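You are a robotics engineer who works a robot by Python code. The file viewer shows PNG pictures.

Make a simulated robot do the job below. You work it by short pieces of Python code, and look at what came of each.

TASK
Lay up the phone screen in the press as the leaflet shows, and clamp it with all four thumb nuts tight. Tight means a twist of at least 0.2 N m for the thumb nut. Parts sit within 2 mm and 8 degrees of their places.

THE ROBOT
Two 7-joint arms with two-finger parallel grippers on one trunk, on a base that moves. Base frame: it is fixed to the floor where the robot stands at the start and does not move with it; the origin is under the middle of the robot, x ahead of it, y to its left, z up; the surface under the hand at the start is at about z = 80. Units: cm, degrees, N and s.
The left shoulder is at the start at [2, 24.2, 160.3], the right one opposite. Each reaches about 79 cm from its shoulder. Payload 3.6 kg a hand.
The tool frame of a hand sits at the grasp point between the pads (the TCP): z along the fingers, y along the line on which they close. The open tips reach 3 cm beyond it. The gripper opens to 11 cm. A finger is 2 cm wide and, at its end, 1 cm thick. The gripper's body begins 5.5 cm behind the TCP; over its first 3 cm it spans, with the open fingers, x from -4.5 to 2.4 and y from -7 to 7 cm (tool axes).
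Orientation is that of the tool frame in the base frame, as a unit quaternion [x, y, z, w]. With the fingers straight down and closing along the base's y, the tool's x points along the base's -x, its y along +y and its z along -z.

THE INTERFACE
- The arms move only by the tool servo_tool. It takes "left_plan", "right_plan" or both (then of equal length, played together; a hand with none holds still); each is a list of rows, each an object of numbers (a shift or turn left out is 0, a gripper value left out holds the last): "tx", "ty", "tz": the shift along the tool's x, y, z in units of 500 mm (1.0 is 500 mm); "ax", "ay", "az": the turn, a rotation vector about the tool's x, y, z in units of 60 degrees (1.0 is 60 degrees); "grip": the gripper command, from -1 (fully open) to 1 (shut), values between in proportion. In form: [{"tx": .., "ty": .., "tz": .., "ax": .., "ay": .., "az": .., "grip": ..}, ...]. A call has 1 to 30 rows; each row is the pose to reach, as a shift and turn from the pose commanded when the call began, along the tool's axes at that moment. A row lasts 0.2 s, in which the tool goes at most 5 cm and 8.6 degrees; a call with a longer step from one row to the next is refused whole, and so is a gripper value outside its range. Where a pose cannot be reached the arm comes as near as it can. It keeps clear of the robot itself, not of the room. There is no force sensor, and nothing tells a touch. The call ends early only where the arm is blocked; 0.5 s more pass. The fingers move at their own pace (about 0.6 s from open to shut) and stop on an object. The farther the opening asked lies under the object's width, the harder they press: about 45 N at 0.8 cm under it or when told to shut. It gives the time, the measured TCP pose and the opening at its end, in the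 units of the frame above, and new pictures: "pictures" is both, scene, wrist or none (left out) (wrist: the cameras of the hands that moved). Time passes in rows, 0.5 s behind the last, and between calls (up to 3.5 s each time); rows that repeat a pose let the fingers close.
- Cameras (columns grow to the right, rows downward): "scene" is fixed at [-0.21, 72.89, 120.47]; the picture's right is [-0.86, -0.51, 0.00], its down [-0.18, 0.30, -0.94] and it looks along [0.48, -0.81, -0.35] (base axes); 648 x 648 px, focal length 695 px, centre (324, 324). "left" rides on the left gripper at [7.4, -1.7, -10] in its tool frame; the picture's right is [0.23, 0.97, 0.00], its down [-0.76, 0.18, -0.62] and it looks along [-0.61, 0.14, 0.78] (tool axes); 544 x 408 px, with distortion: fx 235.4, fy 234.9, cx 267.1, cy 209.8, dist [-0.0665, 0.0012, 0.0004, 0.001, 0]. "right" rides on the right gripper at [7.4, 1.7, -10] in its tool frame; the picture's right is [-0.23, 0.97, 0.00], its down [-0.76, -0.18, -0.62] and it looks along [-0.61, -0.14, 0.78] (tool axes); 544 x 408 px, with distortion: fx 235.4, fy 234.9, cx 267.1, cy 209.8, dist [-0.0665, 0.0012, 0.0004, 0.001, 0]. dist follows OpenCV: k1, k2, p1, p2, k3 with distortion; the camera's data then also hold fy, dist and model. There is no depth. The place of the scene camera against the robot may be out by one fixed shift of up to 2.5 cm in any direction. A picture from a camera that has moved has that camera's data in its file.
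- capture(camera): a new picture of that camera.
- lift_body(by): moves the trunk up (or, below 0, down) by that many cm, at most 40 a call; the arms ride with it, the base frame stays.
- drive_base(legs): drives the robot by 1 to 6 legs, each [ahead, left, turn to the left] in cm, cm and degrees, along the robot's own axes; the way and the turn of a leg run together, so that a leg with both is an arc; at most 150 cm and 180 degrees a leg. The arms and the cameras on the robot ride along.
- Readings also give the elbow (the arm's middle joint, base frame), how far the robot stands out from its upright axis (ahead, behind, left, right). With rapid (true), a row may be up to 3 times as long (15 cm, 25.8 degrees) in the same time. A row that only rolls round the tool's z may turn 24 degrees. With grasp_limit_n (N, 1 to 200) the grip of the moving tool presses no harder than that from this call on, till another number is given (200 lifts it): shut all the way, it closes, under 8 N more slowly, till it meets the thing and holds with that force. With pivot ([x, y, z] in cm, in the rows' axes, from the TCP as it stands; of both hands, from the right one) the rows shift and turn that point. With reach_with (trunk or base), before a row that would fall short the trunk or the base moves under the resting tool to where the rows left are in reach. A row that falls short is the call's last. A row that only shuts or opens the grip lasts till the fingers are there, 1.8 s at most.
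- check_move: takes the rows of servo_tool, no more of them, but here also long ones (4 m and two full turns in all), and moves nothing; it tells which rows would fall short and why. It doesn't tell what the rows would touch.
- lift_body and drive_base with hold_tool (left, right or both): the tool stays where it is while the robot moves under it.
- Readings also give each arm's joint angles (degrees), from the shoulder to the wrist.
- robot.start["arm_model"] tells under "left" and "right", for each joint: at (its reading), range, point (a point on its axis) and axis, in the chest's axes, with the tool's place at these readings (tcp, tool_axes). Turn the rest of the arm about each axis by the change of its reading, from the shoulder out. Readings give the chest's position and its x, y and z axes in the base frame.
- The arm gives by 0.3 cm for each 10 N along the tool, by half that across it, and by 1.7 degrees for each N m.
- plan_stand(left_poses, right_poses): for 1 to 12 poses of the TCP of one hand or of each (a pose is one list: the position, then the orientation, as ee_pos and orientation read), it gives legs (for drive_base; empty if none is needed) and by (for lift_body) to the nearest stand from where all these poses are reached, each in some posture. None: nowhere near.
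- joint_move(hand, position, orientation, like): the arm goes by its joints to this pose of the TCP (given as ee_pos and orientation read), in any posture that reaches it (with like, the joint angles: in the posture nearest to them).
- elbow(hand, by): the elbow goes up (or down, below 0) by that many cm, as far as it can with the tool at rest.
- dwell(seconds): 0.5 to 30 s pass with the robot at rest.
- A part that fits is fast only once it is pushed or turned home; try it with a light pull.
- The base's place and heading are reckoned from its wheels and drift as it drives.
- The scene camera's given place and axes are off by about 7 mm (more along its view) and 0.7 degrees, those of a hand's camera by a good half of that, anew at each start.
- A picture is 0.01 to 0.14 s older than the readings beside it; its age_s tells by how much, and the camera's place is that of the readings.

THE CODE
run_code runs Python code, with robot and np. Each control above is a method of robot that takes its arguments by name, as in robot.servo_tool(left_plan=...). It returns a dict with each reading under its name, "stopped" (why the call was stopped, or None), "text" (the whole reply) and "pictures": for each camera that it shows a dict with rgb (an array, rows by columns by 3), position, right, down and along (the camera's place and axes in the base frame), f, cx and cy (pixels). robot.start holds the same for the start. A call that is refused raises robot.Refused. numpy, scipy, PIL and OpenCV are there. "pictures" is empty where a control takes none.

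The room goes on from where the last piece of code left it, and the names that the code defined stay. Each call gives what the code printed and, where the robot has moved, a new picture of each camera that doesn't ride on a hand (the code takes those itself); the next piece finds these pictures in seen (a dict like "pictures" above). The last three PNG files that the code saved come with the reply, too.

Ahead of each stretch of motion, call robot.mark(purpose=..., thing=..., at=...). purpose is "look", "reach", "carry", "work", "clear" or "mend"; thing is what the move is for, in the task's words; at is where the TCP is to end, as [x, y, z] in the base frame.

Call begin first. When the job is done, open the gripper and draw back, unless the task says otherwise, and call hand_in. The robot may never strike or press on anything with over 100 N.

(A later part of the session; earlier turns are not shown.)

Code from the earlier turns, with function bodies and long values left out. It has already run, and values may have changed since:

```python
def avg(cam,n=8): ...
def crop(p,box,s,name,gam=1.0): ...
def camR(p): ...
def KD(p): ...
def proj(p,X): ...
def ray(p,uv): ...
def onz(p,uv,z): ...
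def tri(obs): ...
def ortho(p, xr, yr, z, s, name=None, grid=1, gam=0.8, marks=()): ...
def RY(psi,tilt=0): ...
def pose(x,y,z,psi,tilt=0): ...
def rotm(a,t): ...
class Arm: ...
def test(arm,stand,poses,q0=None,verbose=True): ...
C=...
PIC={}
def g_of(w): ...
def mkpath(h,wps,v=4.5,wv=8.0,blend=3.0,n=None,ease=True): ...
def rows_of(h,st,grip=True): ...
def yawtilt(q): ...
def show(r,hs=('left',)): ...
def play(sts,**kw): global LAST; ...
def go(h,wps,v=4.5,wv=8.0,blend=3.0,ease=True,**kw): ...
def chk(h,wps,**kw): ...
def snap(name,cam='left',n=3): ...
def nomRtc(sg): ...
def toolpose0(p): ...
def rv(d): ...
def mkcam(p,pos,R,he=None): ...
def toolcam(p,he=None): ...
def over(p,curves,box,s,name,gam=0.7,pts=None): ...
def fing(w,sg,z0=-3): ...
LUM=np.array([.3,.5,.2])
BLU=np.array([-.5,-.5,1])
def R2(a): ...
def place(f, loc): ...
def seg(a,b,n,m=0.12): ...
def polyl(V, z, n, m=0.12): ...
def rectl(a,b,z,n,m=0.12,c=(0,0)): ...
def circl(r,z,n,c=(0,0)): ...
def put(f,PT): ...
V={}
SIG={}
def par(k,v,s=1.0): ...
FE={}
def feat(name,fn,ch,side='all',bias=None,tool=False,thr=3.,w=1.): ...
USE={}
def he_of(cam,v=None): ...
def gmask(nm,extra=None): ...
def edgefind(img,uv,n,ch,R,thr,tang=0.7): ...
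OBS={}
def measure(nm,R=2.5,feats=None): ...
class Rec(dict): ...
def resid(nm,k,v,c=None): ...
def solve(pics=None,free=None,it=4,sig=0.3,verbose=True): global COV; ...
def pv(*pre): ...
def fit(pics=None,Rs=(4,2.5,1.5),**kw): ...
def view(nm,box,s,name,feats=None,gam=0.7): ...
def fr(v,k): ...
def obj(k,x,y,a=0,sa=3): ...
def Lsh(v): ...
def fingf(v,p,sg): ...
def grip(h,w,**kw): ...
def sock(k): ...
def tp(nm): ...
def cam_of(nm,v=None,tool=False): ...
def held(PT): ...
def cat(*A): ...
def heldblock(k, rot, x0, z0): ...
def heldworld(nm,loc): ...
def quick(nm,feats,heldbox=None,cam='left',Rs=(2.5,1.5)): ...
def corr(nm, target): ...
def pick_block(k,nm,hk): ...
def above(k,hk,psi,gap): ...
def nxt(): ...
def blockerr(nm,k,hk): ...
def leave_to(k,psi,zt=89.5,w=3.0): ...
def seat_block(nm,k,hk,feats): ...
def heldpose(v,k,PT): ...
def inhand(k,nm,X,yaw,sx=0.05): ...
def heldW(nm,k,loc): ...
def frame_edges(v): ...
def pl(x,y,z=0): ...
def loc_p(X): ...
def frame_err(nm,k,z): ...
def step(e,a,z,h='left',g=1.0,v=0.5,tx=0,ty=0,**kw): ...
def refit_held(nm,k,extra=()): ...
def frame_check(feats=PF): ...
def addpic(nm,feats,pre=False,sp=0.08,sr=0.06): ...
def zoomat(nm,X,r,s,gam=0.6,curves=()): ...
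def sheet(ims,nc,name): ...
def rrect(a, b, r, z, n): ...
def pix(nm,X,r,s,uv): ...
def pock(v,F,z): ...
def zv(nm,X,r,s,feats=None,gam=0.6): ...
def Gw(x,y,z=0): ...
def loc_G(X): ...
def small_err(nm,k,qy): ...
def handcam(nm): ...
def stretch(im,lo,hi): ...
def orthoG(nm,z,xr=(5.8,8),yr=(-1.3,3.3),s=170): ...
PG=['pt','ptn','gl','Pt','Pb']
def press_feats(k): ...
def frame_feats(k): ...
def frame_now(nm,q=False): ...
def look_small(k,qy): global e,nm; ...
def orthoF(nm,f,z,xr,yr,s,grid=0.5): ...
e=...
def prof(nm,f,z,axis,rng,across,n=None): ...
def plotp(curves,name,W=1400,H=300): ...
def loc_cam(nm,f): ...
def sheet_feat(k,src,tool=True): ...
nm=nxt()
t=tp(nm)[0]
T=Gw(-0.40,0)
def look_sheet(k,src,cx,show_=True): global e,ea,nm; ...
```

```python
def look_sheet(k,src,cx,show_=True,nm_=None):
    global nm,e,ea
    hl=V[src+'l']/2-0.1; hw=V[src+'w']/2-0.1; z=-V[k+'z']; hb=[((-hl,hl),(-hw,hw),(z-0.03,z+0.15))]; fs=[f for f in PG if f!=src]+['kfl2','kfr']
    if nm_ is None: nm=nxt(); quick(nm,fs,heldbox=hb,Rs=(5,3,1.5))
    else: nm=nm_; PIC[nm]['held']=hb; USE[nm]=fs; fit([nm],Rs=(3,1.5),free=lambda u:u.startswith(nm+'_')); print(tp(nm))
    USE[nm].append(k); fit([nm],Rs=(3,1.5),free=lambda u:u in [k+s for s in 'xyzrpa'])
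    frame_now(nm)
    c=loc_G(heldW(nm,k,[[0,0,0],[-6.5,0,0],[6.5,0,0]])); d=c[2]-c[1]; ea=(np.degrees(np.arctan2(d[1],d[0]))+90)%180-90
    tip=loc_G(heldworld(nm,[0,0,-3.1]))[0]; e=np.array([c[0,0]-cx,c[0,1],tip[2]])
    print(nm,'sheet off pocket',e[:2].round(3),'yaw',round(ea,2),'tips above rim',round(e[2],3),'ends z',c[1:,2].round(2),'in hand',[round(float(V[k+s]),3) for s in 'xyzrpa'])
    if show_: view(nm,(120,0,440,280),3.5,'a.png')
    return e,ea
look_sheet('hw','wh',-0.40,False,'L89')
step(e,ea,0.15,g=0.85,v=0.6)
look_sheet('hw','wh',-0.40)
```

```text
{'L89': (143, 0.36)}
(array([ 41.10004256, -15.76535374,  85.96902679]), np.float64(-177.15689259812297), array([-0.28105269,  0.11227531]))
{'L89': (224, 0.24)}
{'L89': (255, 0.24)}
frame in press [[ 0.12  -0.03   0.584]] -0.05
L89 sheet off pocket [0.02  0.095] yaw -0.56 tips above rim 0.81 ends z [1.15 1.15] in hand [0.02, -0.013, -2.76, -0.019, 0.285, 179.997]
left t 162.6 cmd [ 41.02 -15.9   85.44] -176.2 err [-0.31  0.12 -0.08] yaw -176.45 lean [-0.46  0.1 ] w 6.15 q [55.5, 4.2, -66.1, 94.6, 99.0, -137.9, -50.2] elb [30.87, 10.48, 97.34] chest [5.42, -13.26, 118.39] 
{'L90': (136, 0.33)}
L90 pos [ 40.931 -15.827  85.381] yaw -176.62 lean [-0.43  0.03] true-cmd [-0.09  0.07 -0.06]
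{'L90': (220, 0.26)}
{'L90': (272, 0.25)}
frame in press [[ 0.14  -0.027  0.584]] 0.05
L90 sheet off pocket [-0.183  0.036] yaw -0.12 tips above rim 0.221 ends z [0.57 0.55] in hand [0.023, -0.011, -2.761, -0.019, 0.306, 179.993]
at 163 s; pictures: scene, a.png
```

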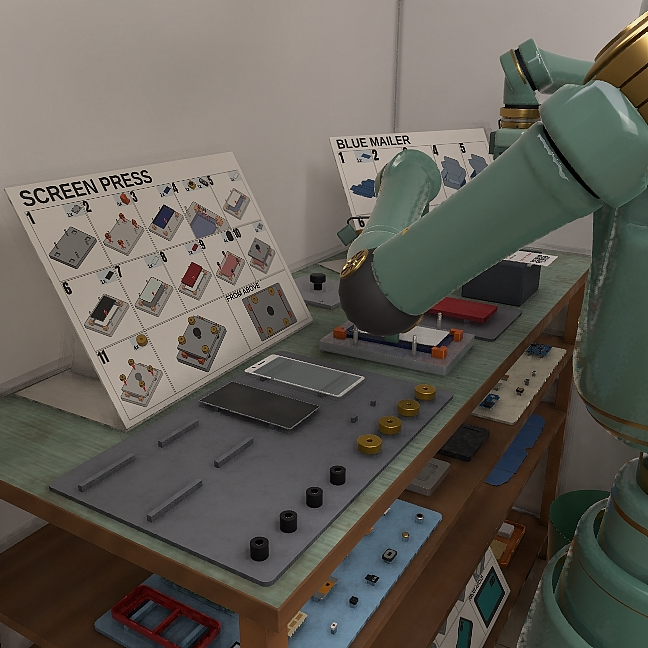

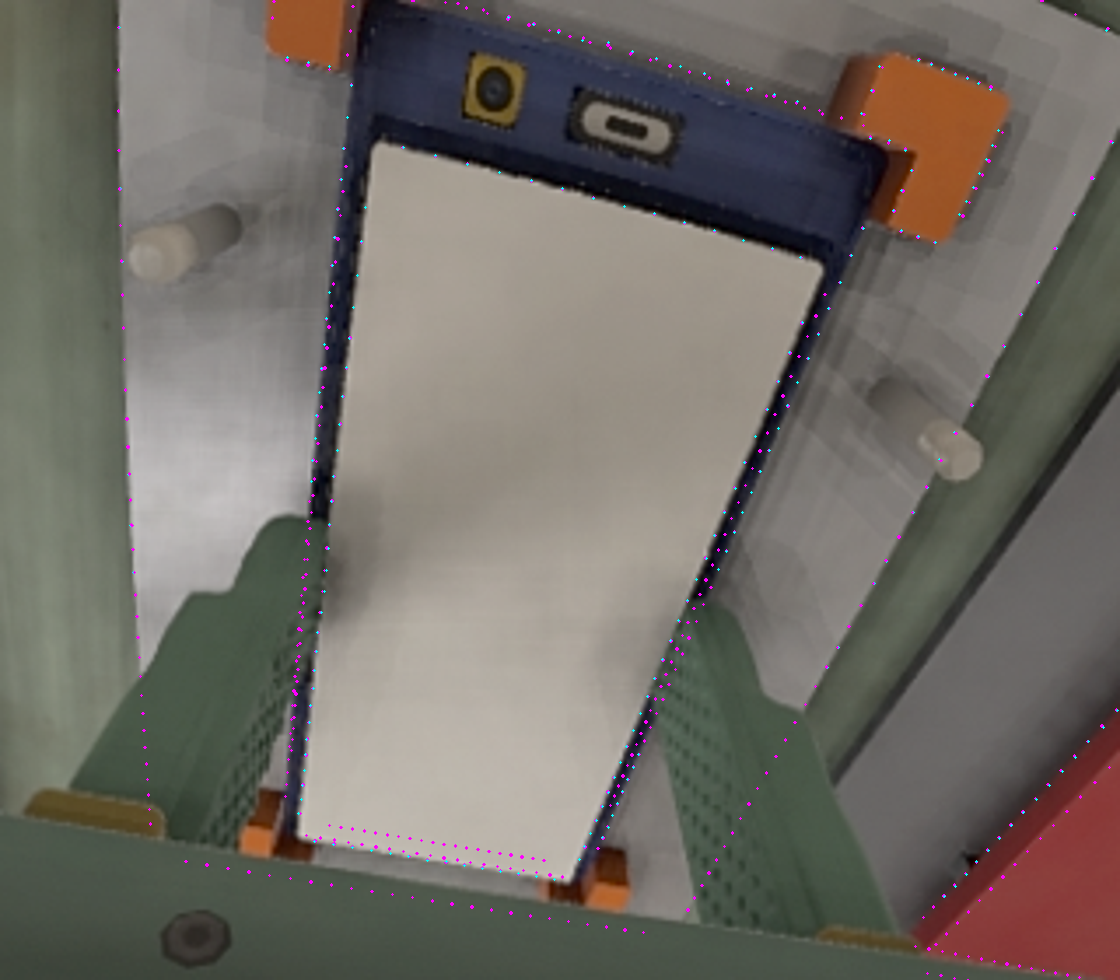

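```python
step(e,ea,0.06,g=0.8,v=0.5)
look_sheet('hw','wh',-0.40)
```

```text
left t 163.2 cmd [ 41.17 -15.92  85.28] -176.1 err [-0.16 -0.06  0.08] yaw -175.99 lean [-0.1  -0.35] w 6.15 q [55.3, 4.2, -65.7, 94.5, 98.0, -137.4, -50.6] elb [30.77, 10.38, 97.39] chest [5.4, -13.27, 118.39] 
{'L91': (135, 0.34)}
L91 pos [ 41.088 -15.871  85.316] yaw -176.12 lean [-0.01 -0.32] true-cmd [-0.08  0.05  0.04]
{'L91': (218, 0.21)}
{'L91': (262, 0.23)}
frame in press [[ 0.132 -0.025  0.584]] -0.0
L91 sheet off pocket [-0.001 -0.035] yaw 0.43 tips above rim 0.156 ends z [0.46 0.53] in hand [0.023, -0.014, -2.76, -0.017, 0.31, 179.993]
at 163 s; pictures: scene, a.png
```

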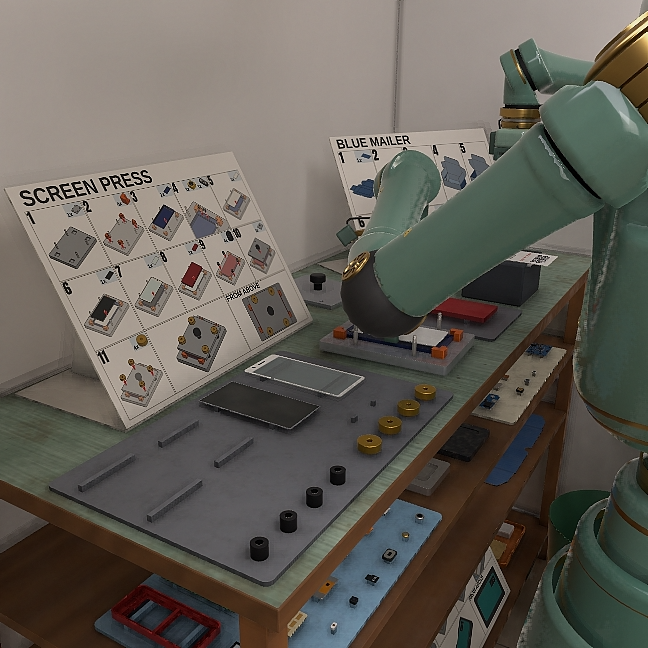

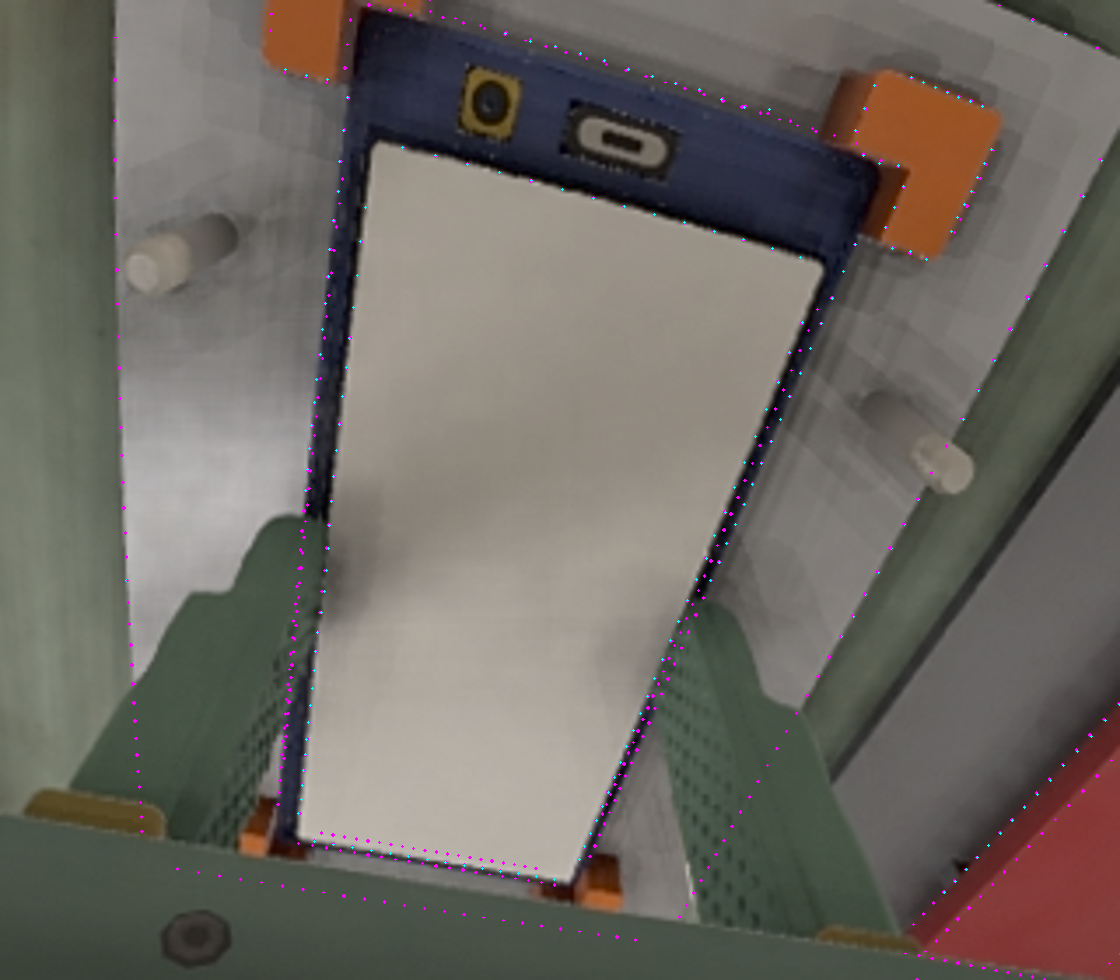

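```python
go('left',[dict(dp=[0,0.02,-0.12],psi=C['left']['psi']-0.3)],v=0.5)
look_sheet('hw','wh',-0.40)
```

```text
left t 163.6 cmd [ 41.17 -15.9   85.16] -176.4 err [-0.09  0.03 -0.01] yaw -176.56 lean [-0.11 -0.12] w 6.15 q [55.1, 4.1, -65.6, 94.2, 97.6, -137.2, -51.4] elb [30.93, 10.63, 97.51] chest [5.41, -13.27, 118.39] 
{'L92': (137, 0.29)}
L92 pos [ 41.17  -15.853  85.175] yaw -176.57 lean [-0.16 -0.28] true-cmd [0.   0.05 0.02]
{'L92': (220, 0.21)}
{'L92': (269, 0.2)}
frame in press [[ 0.134 -0.022  0.584]] -0.01
L92 sheet off pocket [ 0.071 -0.024] yaw -0.02 tips above rim 0.016 ends z [0.35 0.37] in hand [0.025, -0.013, -2.756, -0.021, 0.267, 179.987]
at 164 s; pictures: scene, a.png
```

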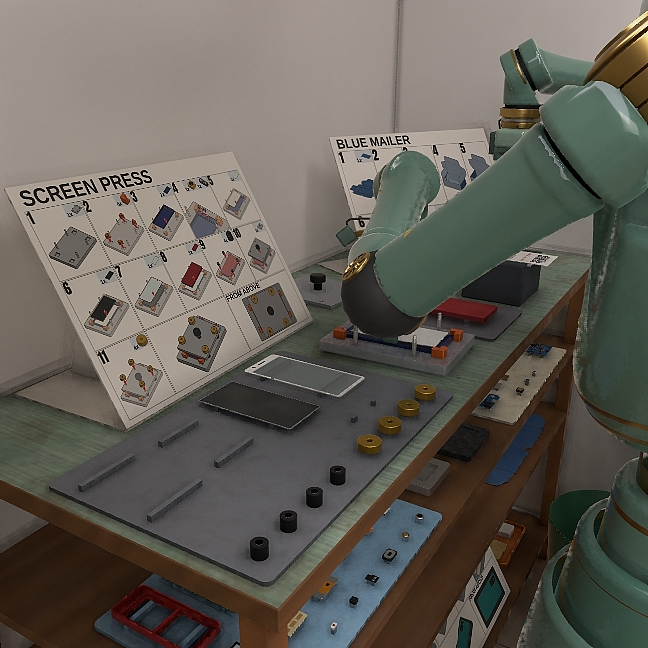

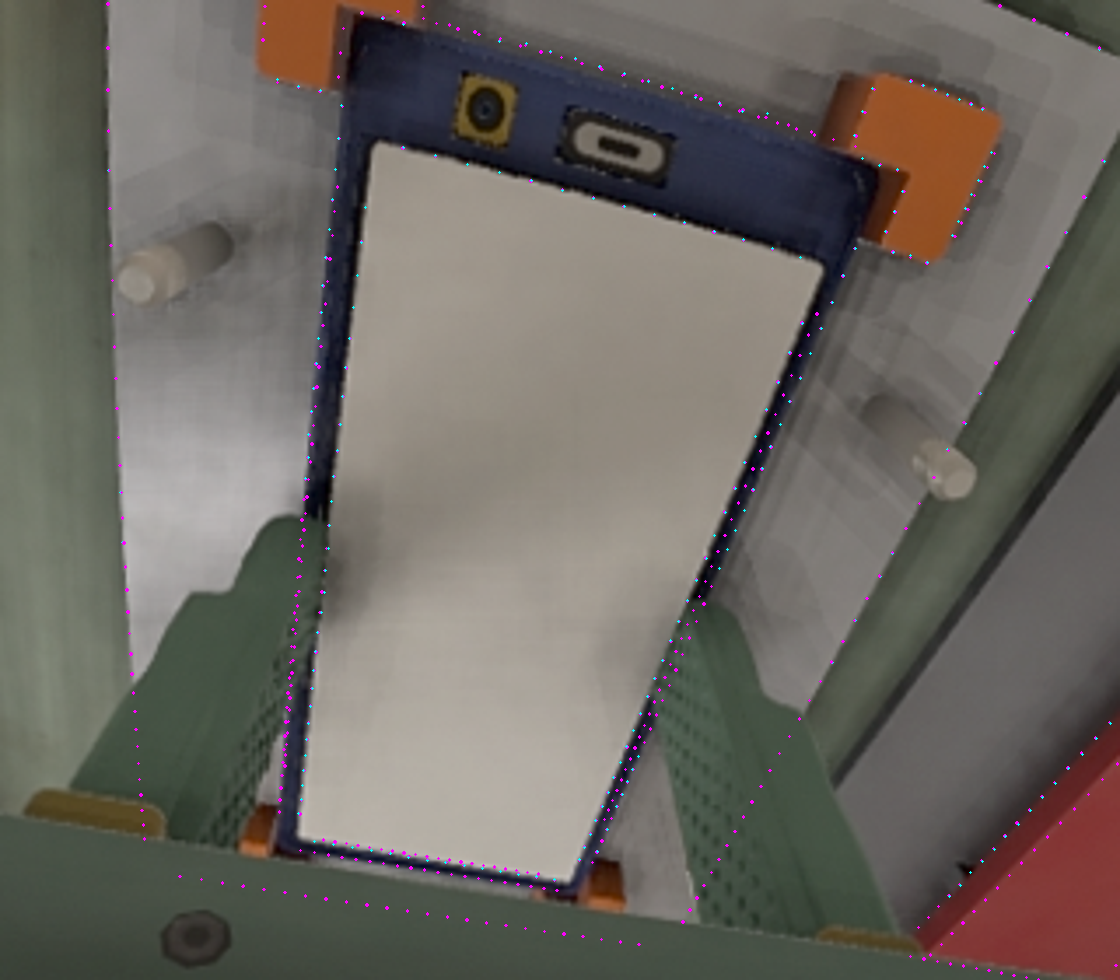

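```python
go('left',[dict(dp=[-0.06,0.01,-0.02])],v=0.5)
look_sheet('hw','wh',-0.40,False)
```

```text
left t 164.1 cmd [ 41.11 -15.89  85.14] -176.4 err [-0.05  0.06  0.01] yaw -176.68 lean [-0.11 -0.23] w 6.15 q [55.0, 4.2, -65.6, 94.3, 97.6, -137.2, -51.5] elb [30.93, 10.63, 97.51] chest [5.4, -13.28, 118.39] 
{'L93': (138, 0.32)}
L93 pos [ 41.151 -15.821  85.173] yaw -176.63 lean [-0.12 -0.32] true-cmd [0.04 0.07 0.03]
{'L93': (222, 0.24)}
{'L93': (274, 0.23)}
frame in press [[ 0.137 -0.013  0.584]] 0.03
L93 sheet off pocket [ 0.053 -0.002] yaw -0.12 tips above rim 0.014 ends z [0.34 0.37] in hand [0.025, -0.012, -2.756, -0.019, 0.266, 179.994]
at 164 s; pictures: scene
```

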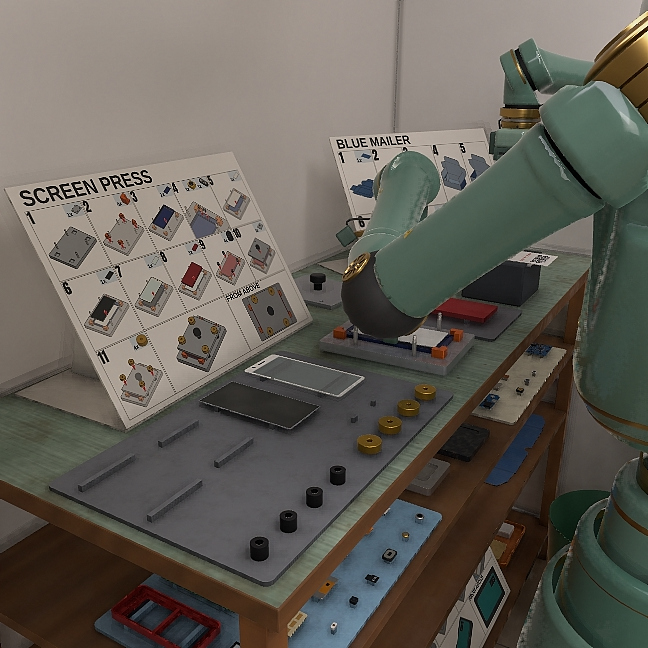

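```python
go('left',[dict(dp=[-0.06,-0.005,0.015])],v=0.5)
look_sheet('hw','wh',-0.40,False)
```

```text
left t 164.6 cmd [ 41.05 -15.89  85.15] -176.4 err [-0.12 -0.02  0.21] yaw -176.68 lean [-0.23 -0.01] w 6.15 q [55.1, 4.2, -65.8, 94.4, 97.8, -137.3, -51.2] elb [30.93, 10.63, 97.51] chest [5.39, -13.26, 118.39] 
{'L94': (134, 0.39)}
L94 pos [ 41.046 -15.813  85.168] yaw -176.61 lean [-0.12 -0.21] true-cmd [-0.    0.08  0.01]
{'L94': (219, 0.28)}
{'L94': (272, 0.25)}
frame in press [[0.115 0.001 0.584]] 0.1
L94 sheet off pocket [-0.03   0.003] yaw -0.16 tips above rim 0.008 ends z [0.34 0.36] in hand [0.025, -0.013, -2.756, -0.022, 0.238, 179.997]
at 165 s; pictures: scene
```

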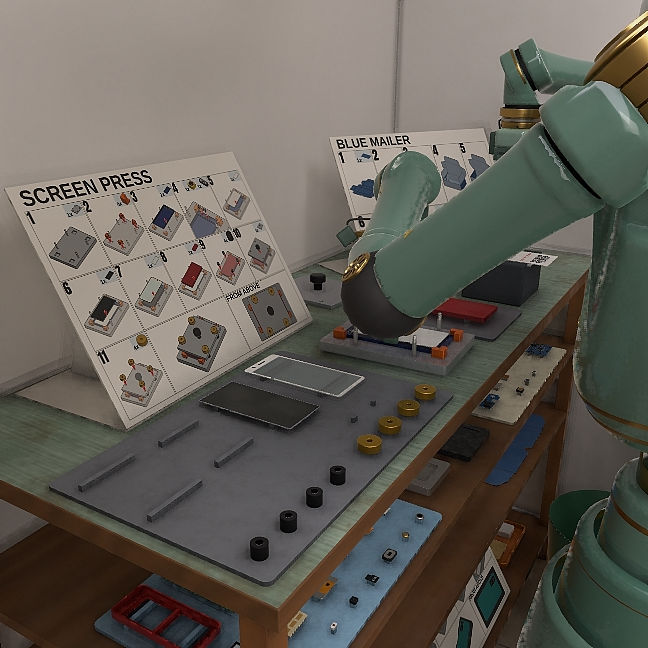

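```python
robot.mark(purpose="clear", thing="white backlight sheet", at=list(C['left']['p']))
grip('left',6.6)
def lying(src,cx,zrel,nm_=None,extra=()):
    global nm
    fs=[f for f in PG if f!=src]+['kfl2','kfr']
    if nm_ is None: nm=nxt(); quick(nm,fs,Rs=(5,3,1.5))
    else: nm=nm_
    if nm_ is None: frame_now(nm)
    k='y'+nm; T=Gw(cx,0)
    par(k+'x',T[0],0.15); par(k+'y',T[1],0.15); par(k+'a',V['Ga'],0.7); par(k+'z',V['Gz']+zrel,0.15); par(k+'r',0,1.0); par(k+'p',0,0.6)
    def fn(v,p):
        P_,T_=rectl(v[src+'l'],v[src+'w'],0,[16,32,16,32],.06 if src!='gl' else .1); Rm=rv([0,0,v[k+'a']])@rv([v[k+'r'],v[k+'p'],0])
        return P_@Rm.T+[v[k+'x'],v[k+'y'],v[k+'z']],T_@Rm.T
    feat(k,fn,FE[src]['ch'],'all','b_'+src); 
    if k not in USE[nm]: USE[nm].append(k)
    fit([nm],Rs=(4,2,1.5),free=lambda u:u.startswith(k))
    L=loc_G([V[k+'x'],V[k+'y'],V[k+'z']])[0]
    print('lies at',(L-[cx,0,0]).round(3),'yaw',round(V[k+'a']-V['Ga'],2),'roll,pitch',round(V[k+'r'],2),round(V[k+'p'],2),'sd',[round(COV[k+s],3) for s in 'xyzrpa'])
    view(nm,(120,0,440,280),3.5,'a.png',feats=[k])
lying('wh',-0.40,-0.27)
```

```text
left t 165.2 cmd [ 41.05 -15.89  85.15] -176.4 err [-0.09 -0.06  0.2 ] yaw -176.56 lean [-0.23 -0.01] w 6.64 q [55.2, 4.1, -65.8, 94.2, 97.9, -137.4, -51.1] elb [30.93, 10.63, 97.51] chest [5.4, -13.27, 118.39] 
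{'L95': (133, 0.39)}
L95 pos [ 41.068 -15.859  85.157] yaw -176.6 lean [-0.19 -0.07] true-cmd [0.02 0.03 0.  ]
{'L95': (194, 0.32)}
frame in press [[ 0.125 -0.027  0.584]] 0.09
{'L95': (282, 0.25)}
lies at [-0.177 -0.035 -0.383] yaw -0.02 roll,pitch -0.06 0.15 sd [np.float64(0.008), np.float64(0.009), np.float64(0.024), np.float64(0.555), np.float64(0.204), np.float64(0.094)]
at 165 s; pictures: scene, a.png
```

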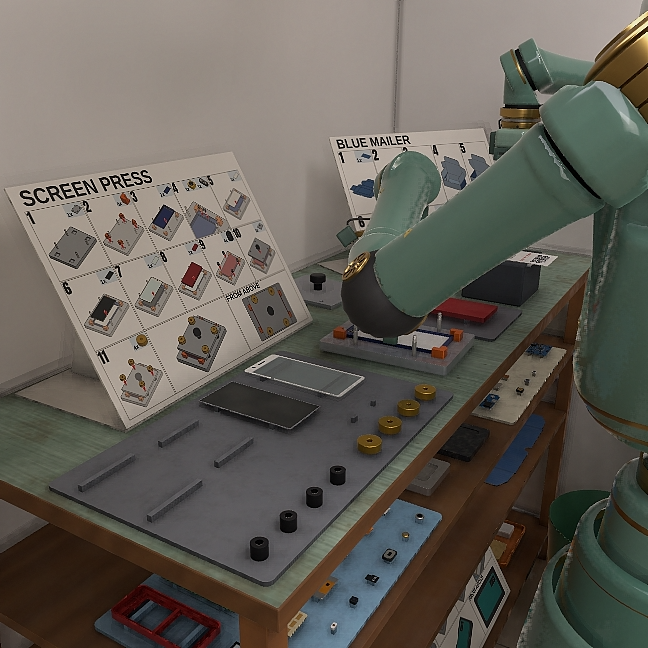

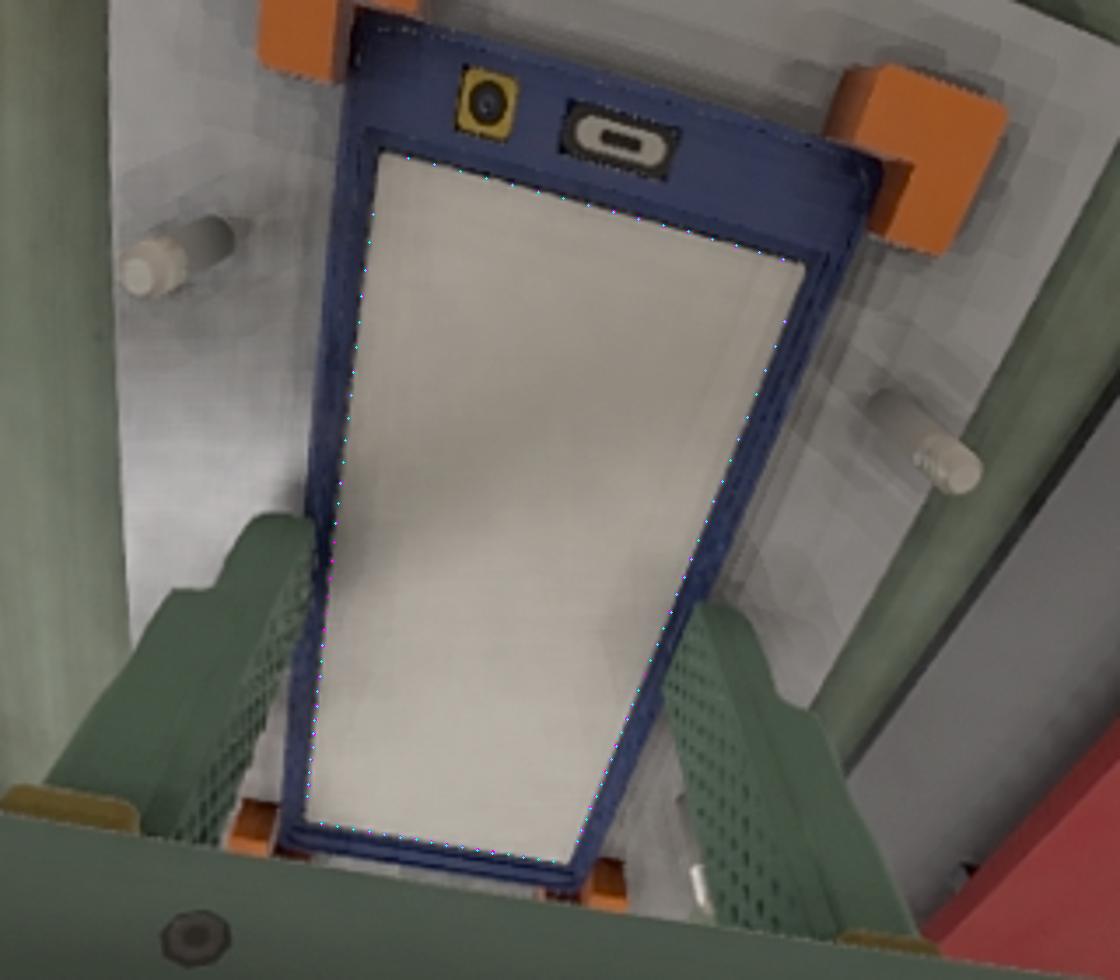

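```python
G=fr(V,'G')
ims=[stretch(orthoF('L95',G,V['Gz']-0.3,(4.5,8),(-4,4),160,grid=0.5),10,170),stretch(orthoF('L95',G,V['Gz']-0.3,(-8.2,-4.7),(-4,4),160,grid=0.5),10,170)]
sheet(ims,1,'a.png')
zz=V['Gz']
print(loc_cam('L95',G))
cv=[[(n+str(loc_cam(n,G)),*prof(n,G,zz,0,(5.3,7.9),(-2.8,-1.1))) for n in ['L95','L92']],
    [(n+str(loc_cam(n,G)),*prof(n,G,zz,0,(-7.9,-6.0),(-2.5,2.5))) for n in ['L95']],
    [(n+str(loc_cam(n,G)),*prof(n,G,zz,1,(-3.9,-2.6),(2,5.5))) for n in ['L95']],
    [(n+str(loc_cam(n,G)),*prof(n,G,zz,1,(2.6,3.9),(2,5.5))) for n in ['L95']]]
cv=[[(a,t,np.log(np.maximum(y,1))) for a,t,y in c] for c in cv]
plotp(cv,'b.png')
```

```text
[ 6.9  1.4 12.9]
at 165 s; pictures: a.png, b.png
```

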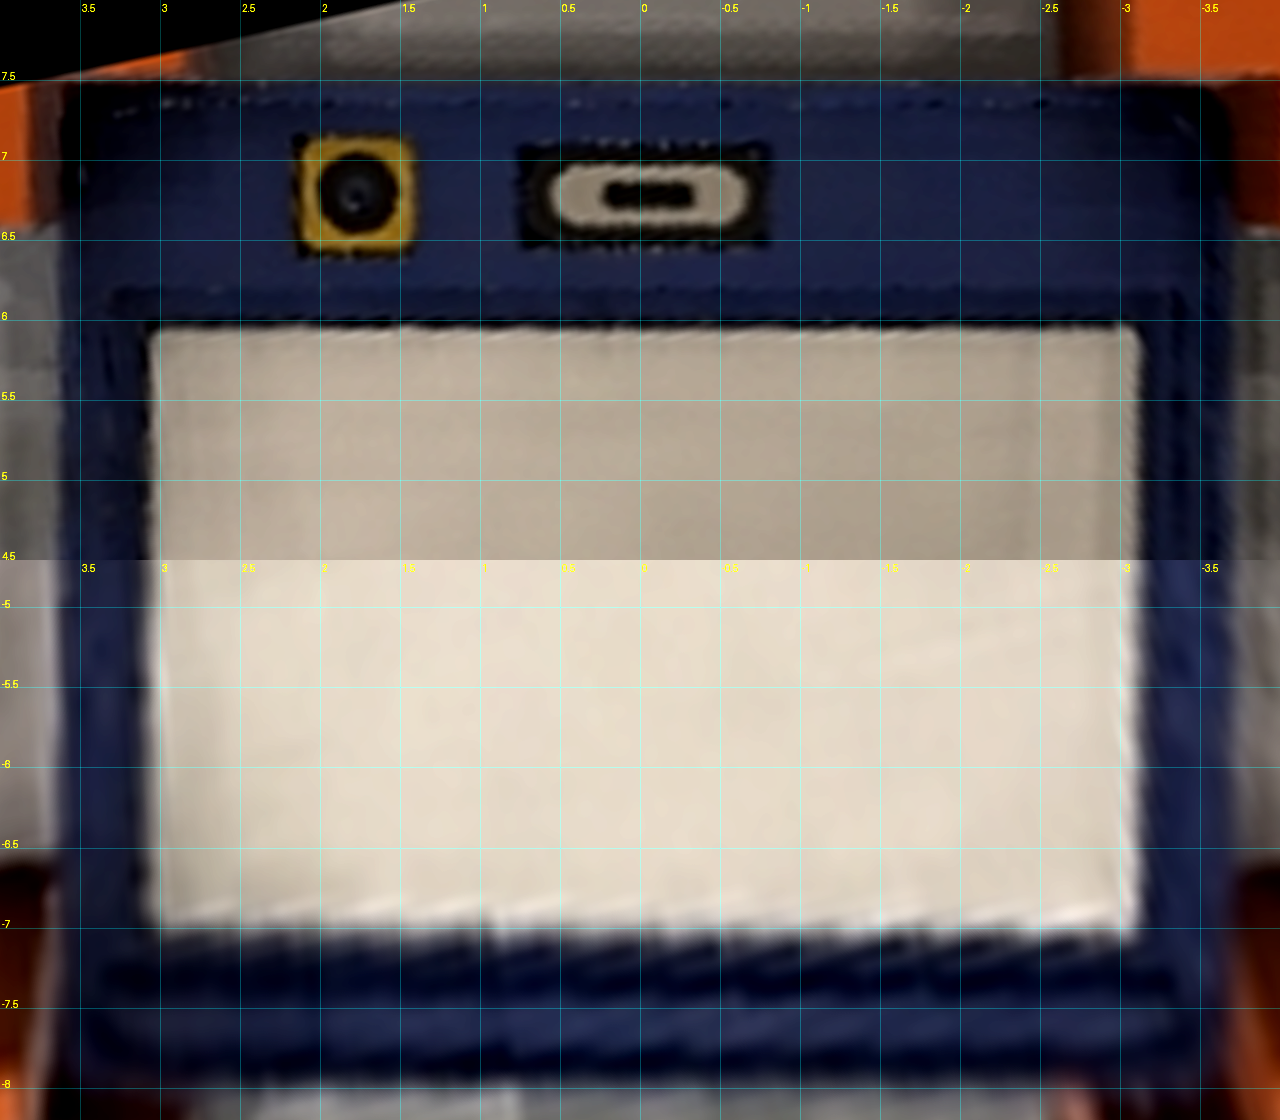

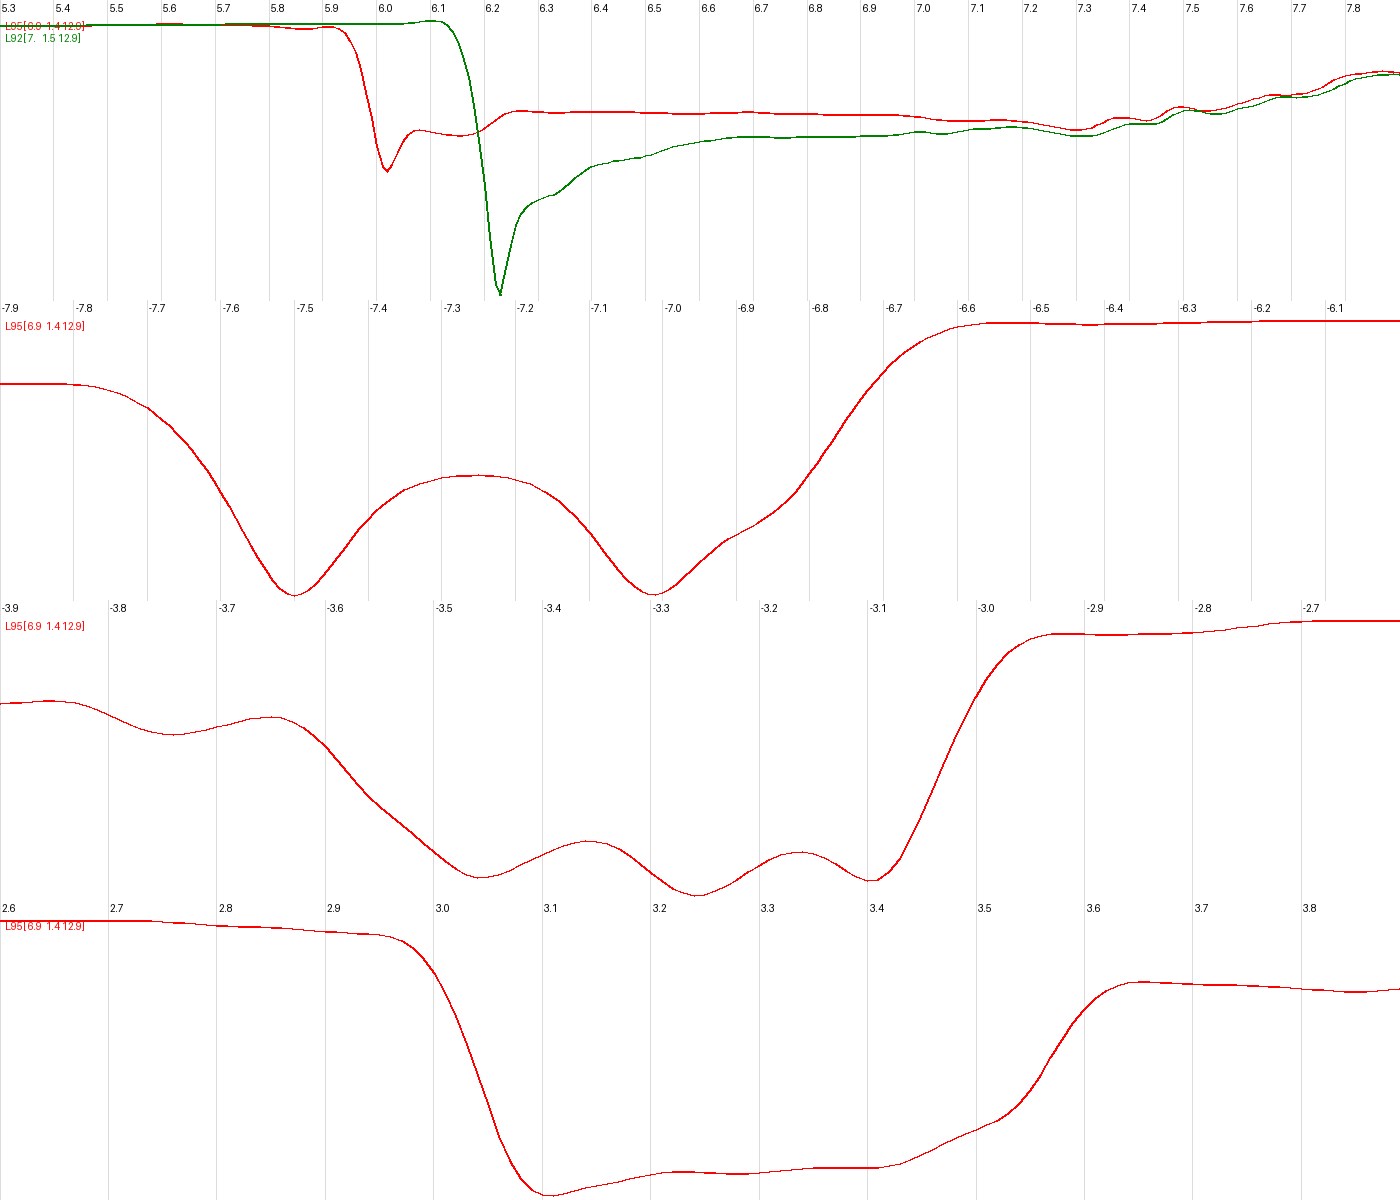

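```python
def frame_now(nm,q=True,verbose=True):
    k='G'+nm
    for s,sg in zip('xya',(0.15,0.15,0.3)): par(k+s,pl(0.05,0)['xy'.index(s)] if s!='a' else V['pa'],sg)
    feat(k+'c',lambda v,p: put(fr(v,k),rectl(v['Fl'],v['Fw'],v['Gz'],[20,36,20,36],.13)),BLU,'far','b_F',thr=1.5,w=0.4)
    feat(k+'e',lambda v,p: put(fr(v,k),rectl(v['qel'],v['qew'],v['Gz']+v['qz'],[16,6,16,6],.15,c=(0,0)) if False else rectl(v['qew'],v['qel'],v['Gz']+v['qz'],[16,6,16,6],.15,c=(v['qx'],0))),-LUM,'all','b_q',thr=2)
    def sides(v,p):
        a=seg([v['Fl']/2-1.2,v['Fw']/2+v['Gwe']/2,v['Gz']],[-v['Fl']/2+1.2,v['Fw']/2+v['Gwe']/2,v['Gz']],36,0.02)
        b=seg([-v['Fl']/2+1.2,-v['Fw']/2-v['Gwe']/2,v['Gz']],[v['Fl']/2-1.2,-v['Fw']/2-v['Gwe']/2,v['Gz']],36,0.02)
        return put(fr(v,k),cat(a,b))
    feat(k+'s',sides,-LUM,'far',None,thr=4)
    USE[nm]=[u for u in USE[nm] if not u.startswith(k)]+[k+'c',k+'s']+([k+'e'] if q else [])
    fit([nm],Rs=(3,2,1.3),free=lambda u:u.startswith(k),verbose=False) if False else fit([nm],Rs=(3,2,1.3),free=lambda u:u.startswith(k))
    for s in 'xya': V['G'+s]=V[k+s]
    print('frame in press',loc_p([V['Gx'],V['Gy'],V['Gz']]).round(3),round(V['Ga']-V['pa'],2),{u[len(k):]:(len(OBS[nm][u][0]),round(float(np.median(resid(nm,u,V,cam_of(nm)))),2)) for u in USE[nm] if u.startswith(k) and u in OBS[nm]})
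for n in ['L89','L92','L94','L95']: frame_now(n)
lying('wh',-0.40,-0.27,'L95')
view('L95',(180,0,400,120),5,'b.png',feats=['GL95c','GL95s','GL95e'])
```

```text
{'L89': (323, 0.3)}
frame in press [[ 0.057 -0.03   0.584]] -0.02 {'c': (37, 0.65), 's': (18, -0.02), 'e': (44, 0.14)}
{'L92': (362, 0.24)}
frame in press [[ 0.059 -0.027  0.584]] 0.08 {'c': (59, 0.05), 's': (39, -0.0), 'e': (44, -0.05)}
{'L94': (358, 0.3)}
frame in press [[ 0.029 -0.     0.584]] 0.18 {'c': (57, 0.01), 's': (38, -0.08), 'e': (44, 0.01)}
{'L95': (378, 0.26)}
frame in press [[ 0.038 -0.027  0.584]] 0.08 {'c': (65, 0.11), 's': (46, -0.08), 'e': (44, -0.14)}
{'L95': (377, 0.26)}
lies at [-0.091 -0.035 -0.384] yaw -0.02 roll,pitch -0.06 0.15 sd [np.float64(0.008), np.float64(0.009), np.float64(0.024), np.float64(0.555), np.float64(0.204), np.float64(0.094)]
at 165 s; pictures: a.png, b.png
```

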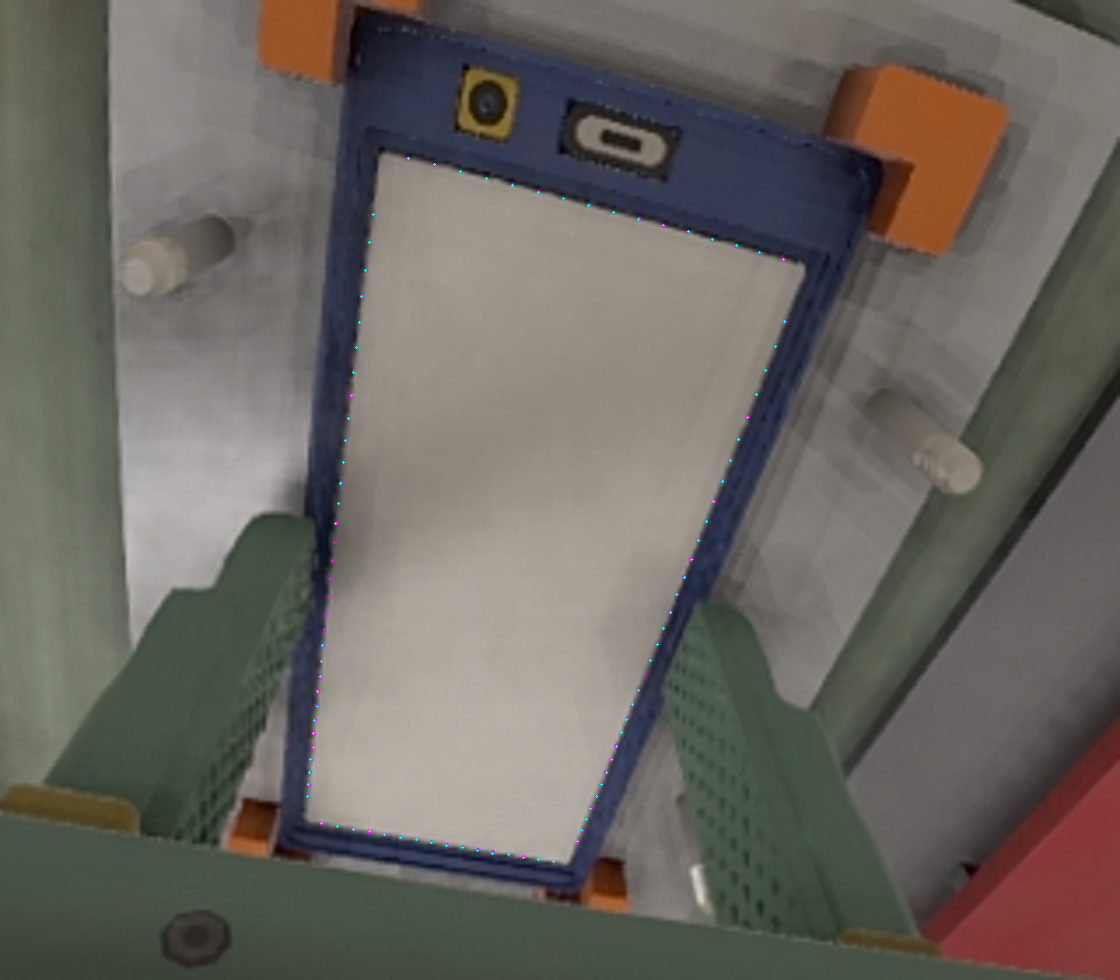

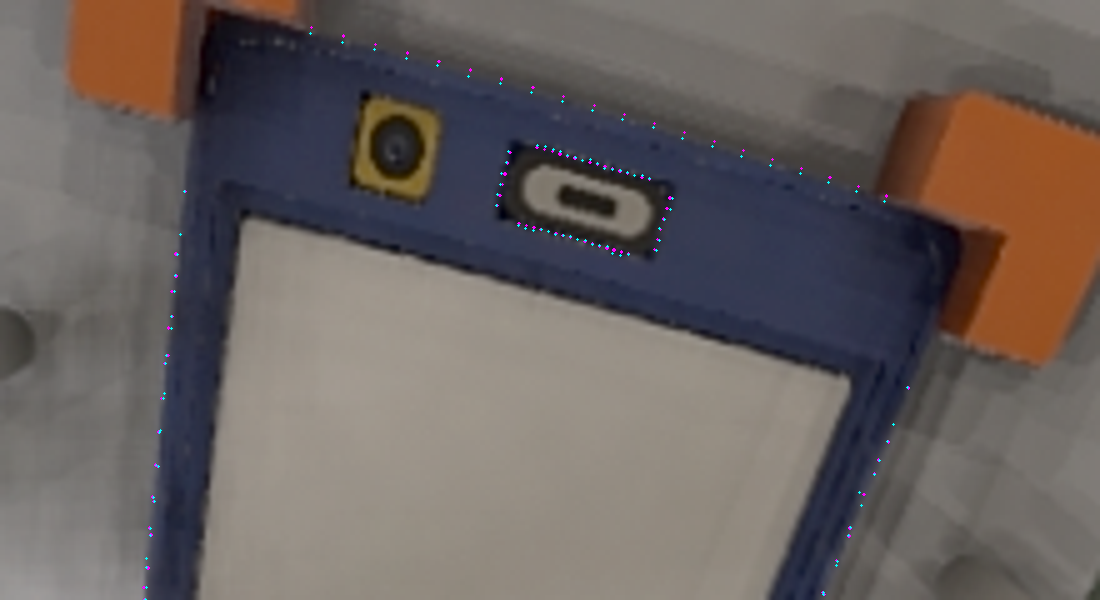

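```python
robot.mark(purpose="reach", thing="LCD", at=[46.5,12.0,84.05])
go('left',[dict(dp=[0,0,1.0],v=1.5,blend=0.5),dict(p=[41.3,-14.5,89.3],w=7.0,blend=2.5),dict(p=[46.2,9.0,89.0],psi=-180,w=7.6,blend=3),dict(p=[46.5,12.15,87.3],blend=1.2),dict(p=[46.5,12.15,85.3],v=2.0)])
nm=nxt(); quick(nm,['lc','gl'],Rs=(5,3,1.5))
view(nm,(100,0,500,300),2.8,'a.png')
ims=[stretch(orthoF(nm,fr(V,'lc'),V['lcz'],(5.5,7.2),(-3.8,3.8),160,grid=0.5),30,200),stretch(orthoF(nm,fr(V,'lc'),V['lcz'],(-7.2,-5.5),(-3.8,3.8),160,grid=0.5),30,200)]
sheet([i[:272] for i in ims],1,'b.png')
```

```text
left t 167.7 cmd [46.5  12.15 85.3 ] -180.0 err [-0.1   0.14 -0.11] yaw -179.77 lean [-0.11 -0.  ] w 7.65 q [44.6, 40.4, -42.0, 104.4, 101.1, -130.5, -90.0] elb [23.89, 29.73, 99.28] chest [5.52, -13.24, 118.35] 
{'L96': (120, 0.13)}
L96 pos [46.532 12.181 85.277] yaw -179.87 lean [-0.19  0.09] true-cmd [ 0.03  0.03 -0.02]
at 168 s; pictures: scene, a.png, b.png
```

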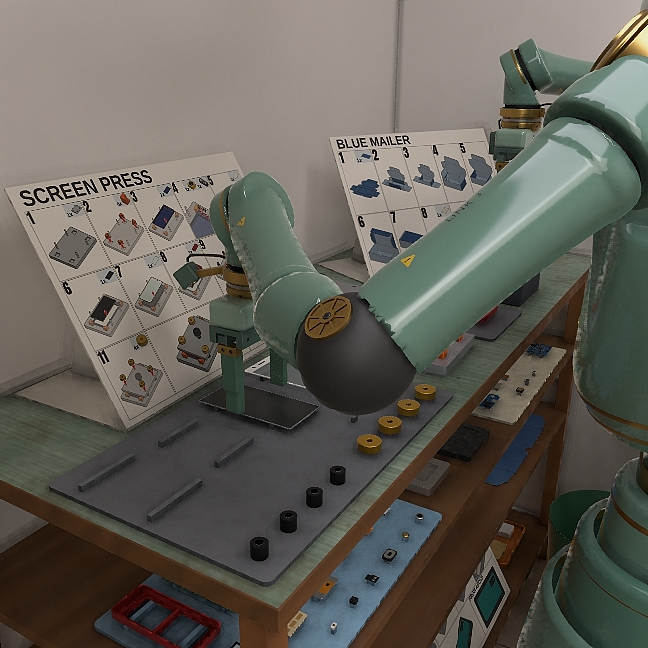

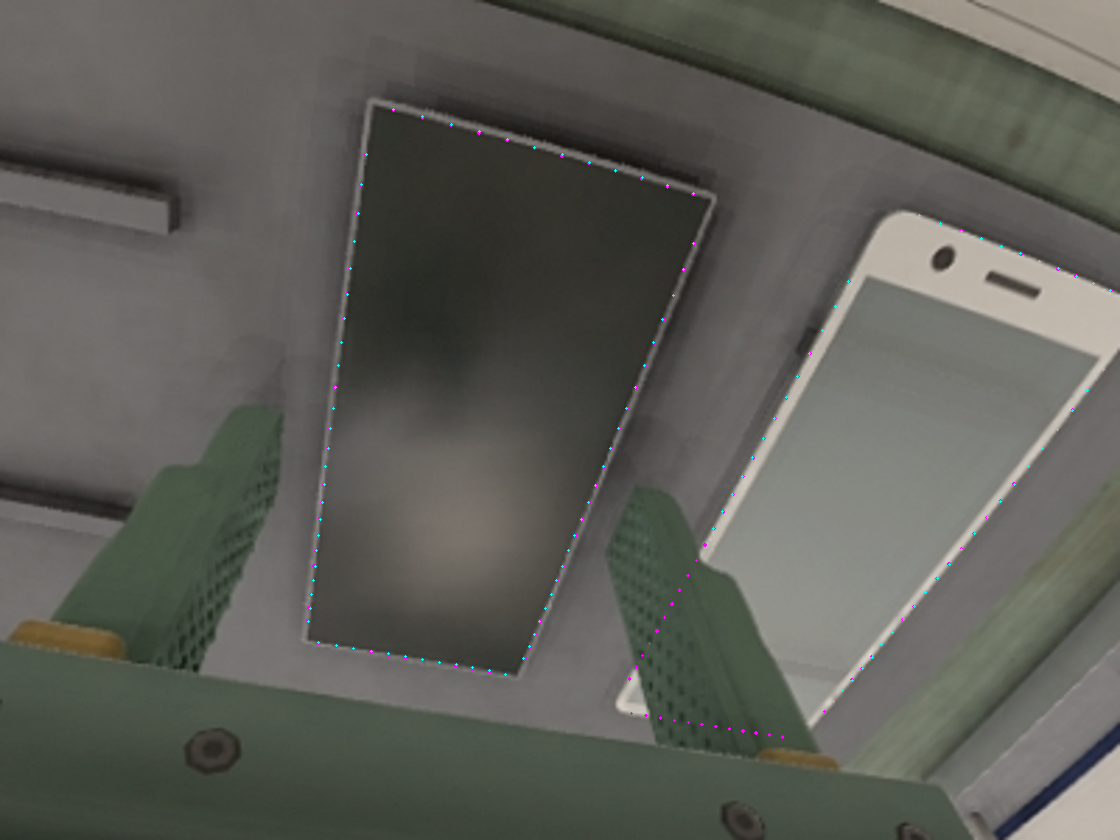

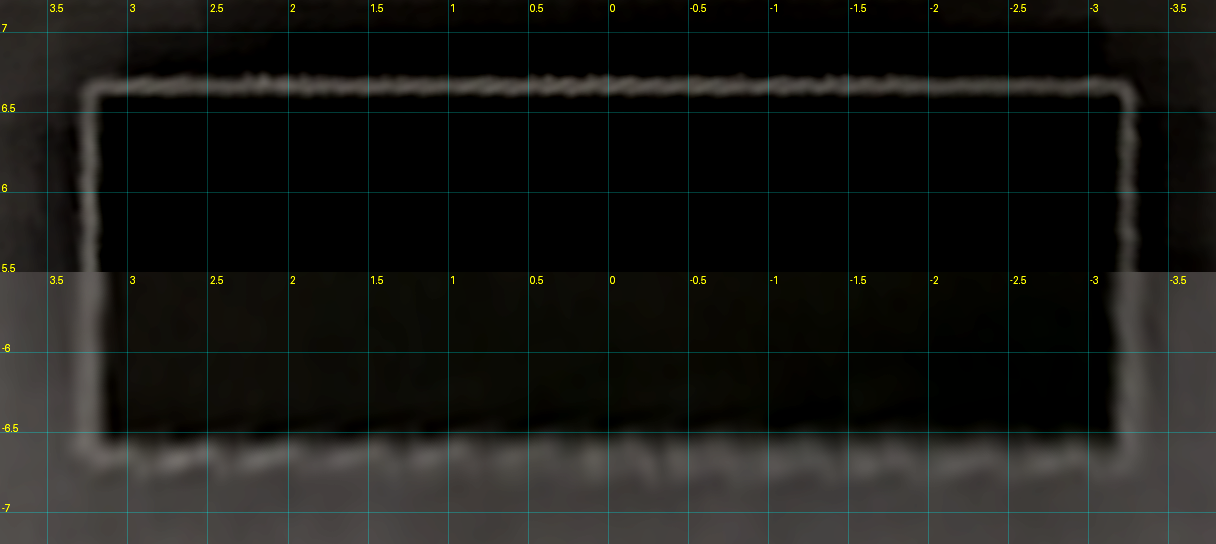

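```python
go('left',[dict(dp=[-0.02,-0.14,-1.19],w=7.3)],v=1.0)
nm=nxt(); quick(nm,['lc','gl'],Rs=(4,2,1.5))
```

```text
left t 168.6 cmd [46.48 12.01 84.11] -180.0 err [-0.03 -0.02 -0.03] yaw -179.77 lean [-0.11 -0.  ] w 7.31 q [43.3, 39.5, -41.7, 103.3, 98.5, -129.0, -91.9] elb [23.56, 29.23, 98.65] chest [5.52, -13.25, 118.35] 
{'L97': (111, 0.13)}
L97 pos [46.54  12.022 84.119] yaw -179.82 lean [-0.13  0.09] true-cmd [0.06 0.01 0.01]
at 169 s; pictures: scene
```

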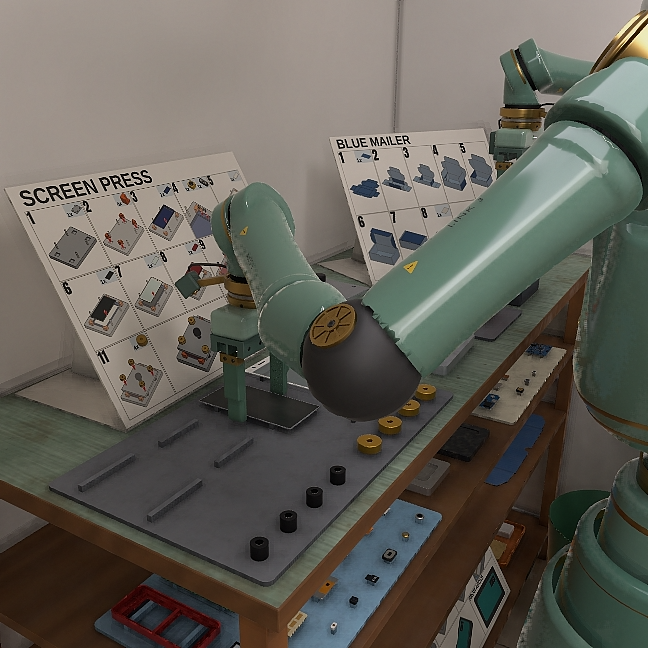

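```python
go('left',[dict(dp=[-0.02,0,-0.10],w=7.0)],v=0.5)
t=quick(nxt(),['lc','gl'],Rs=(4,2,1.5)); nm0=list(PIC)[-1]
if t[0][2]<84.08:
    grip('left',0.0,grasp_limit_n=8)
    for s,v_,sg in zip('xyzrpa',[t[0][0]-V['lcx'],-0.013,V['lcz']-t[0][2],0,0.15,180],[0.05,0.03,0.03,0.15,0.4,0.3]): par('hl'+s,v_,sg)
    sheet_feat('hl','lc'); nm=nxt(); snap(nm); addpic(nm,['hl']); fit([nm],Rs=(3,2,1.5),free=lambda u:u in ['hl'+s for s in 'xyzrpa'])
    print({s:round(float(V['hl'+s]),3) for s in 'xyzrpa'}); view(nm,(150,20,400,270),4,'a.png')
```

```text
left t 169.5 cmd [46.46 12.01 84.01] -180.0 err [-0.16  0.02 -0.1 ] yaw -179.89 lean [-0.11 -0.  ] w 7.04 q [43.1, 39.5, -41.7, 103.3, 98.3, -128.9, -92.0] elb [23.56, 29.23, 98.65] chest [5.52, -13.25, 118.35] 
{'L98': (107, 0.14)}
L98 pos [46.469 12.03  84.031] yaw -179.88 lean [-0.22  0.1 ] true-cmd [0.01 0.02 0.02]
left t 170.3 cmd [46.46 12.01 84.01] -180.0 err [-0.11  0.04 -0.05] yaw -179.89 lean [-0.11 -0.  ] w 6.56 q [43.3, 39.5, -41.8, 103.2, 98.4, -129.0, -92.0] elb [23.56, 29.23, 98.65] chest [5.5, -13.25, 118.35] 
{'L99': (84, 0.11)}
{'x': -0.036, 'y': -0.021, 'z': -2.824, 'r': -0.016, 'p': 0.178, 'a': 180.112}
at 170 s; pictures: scene, a.png
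```

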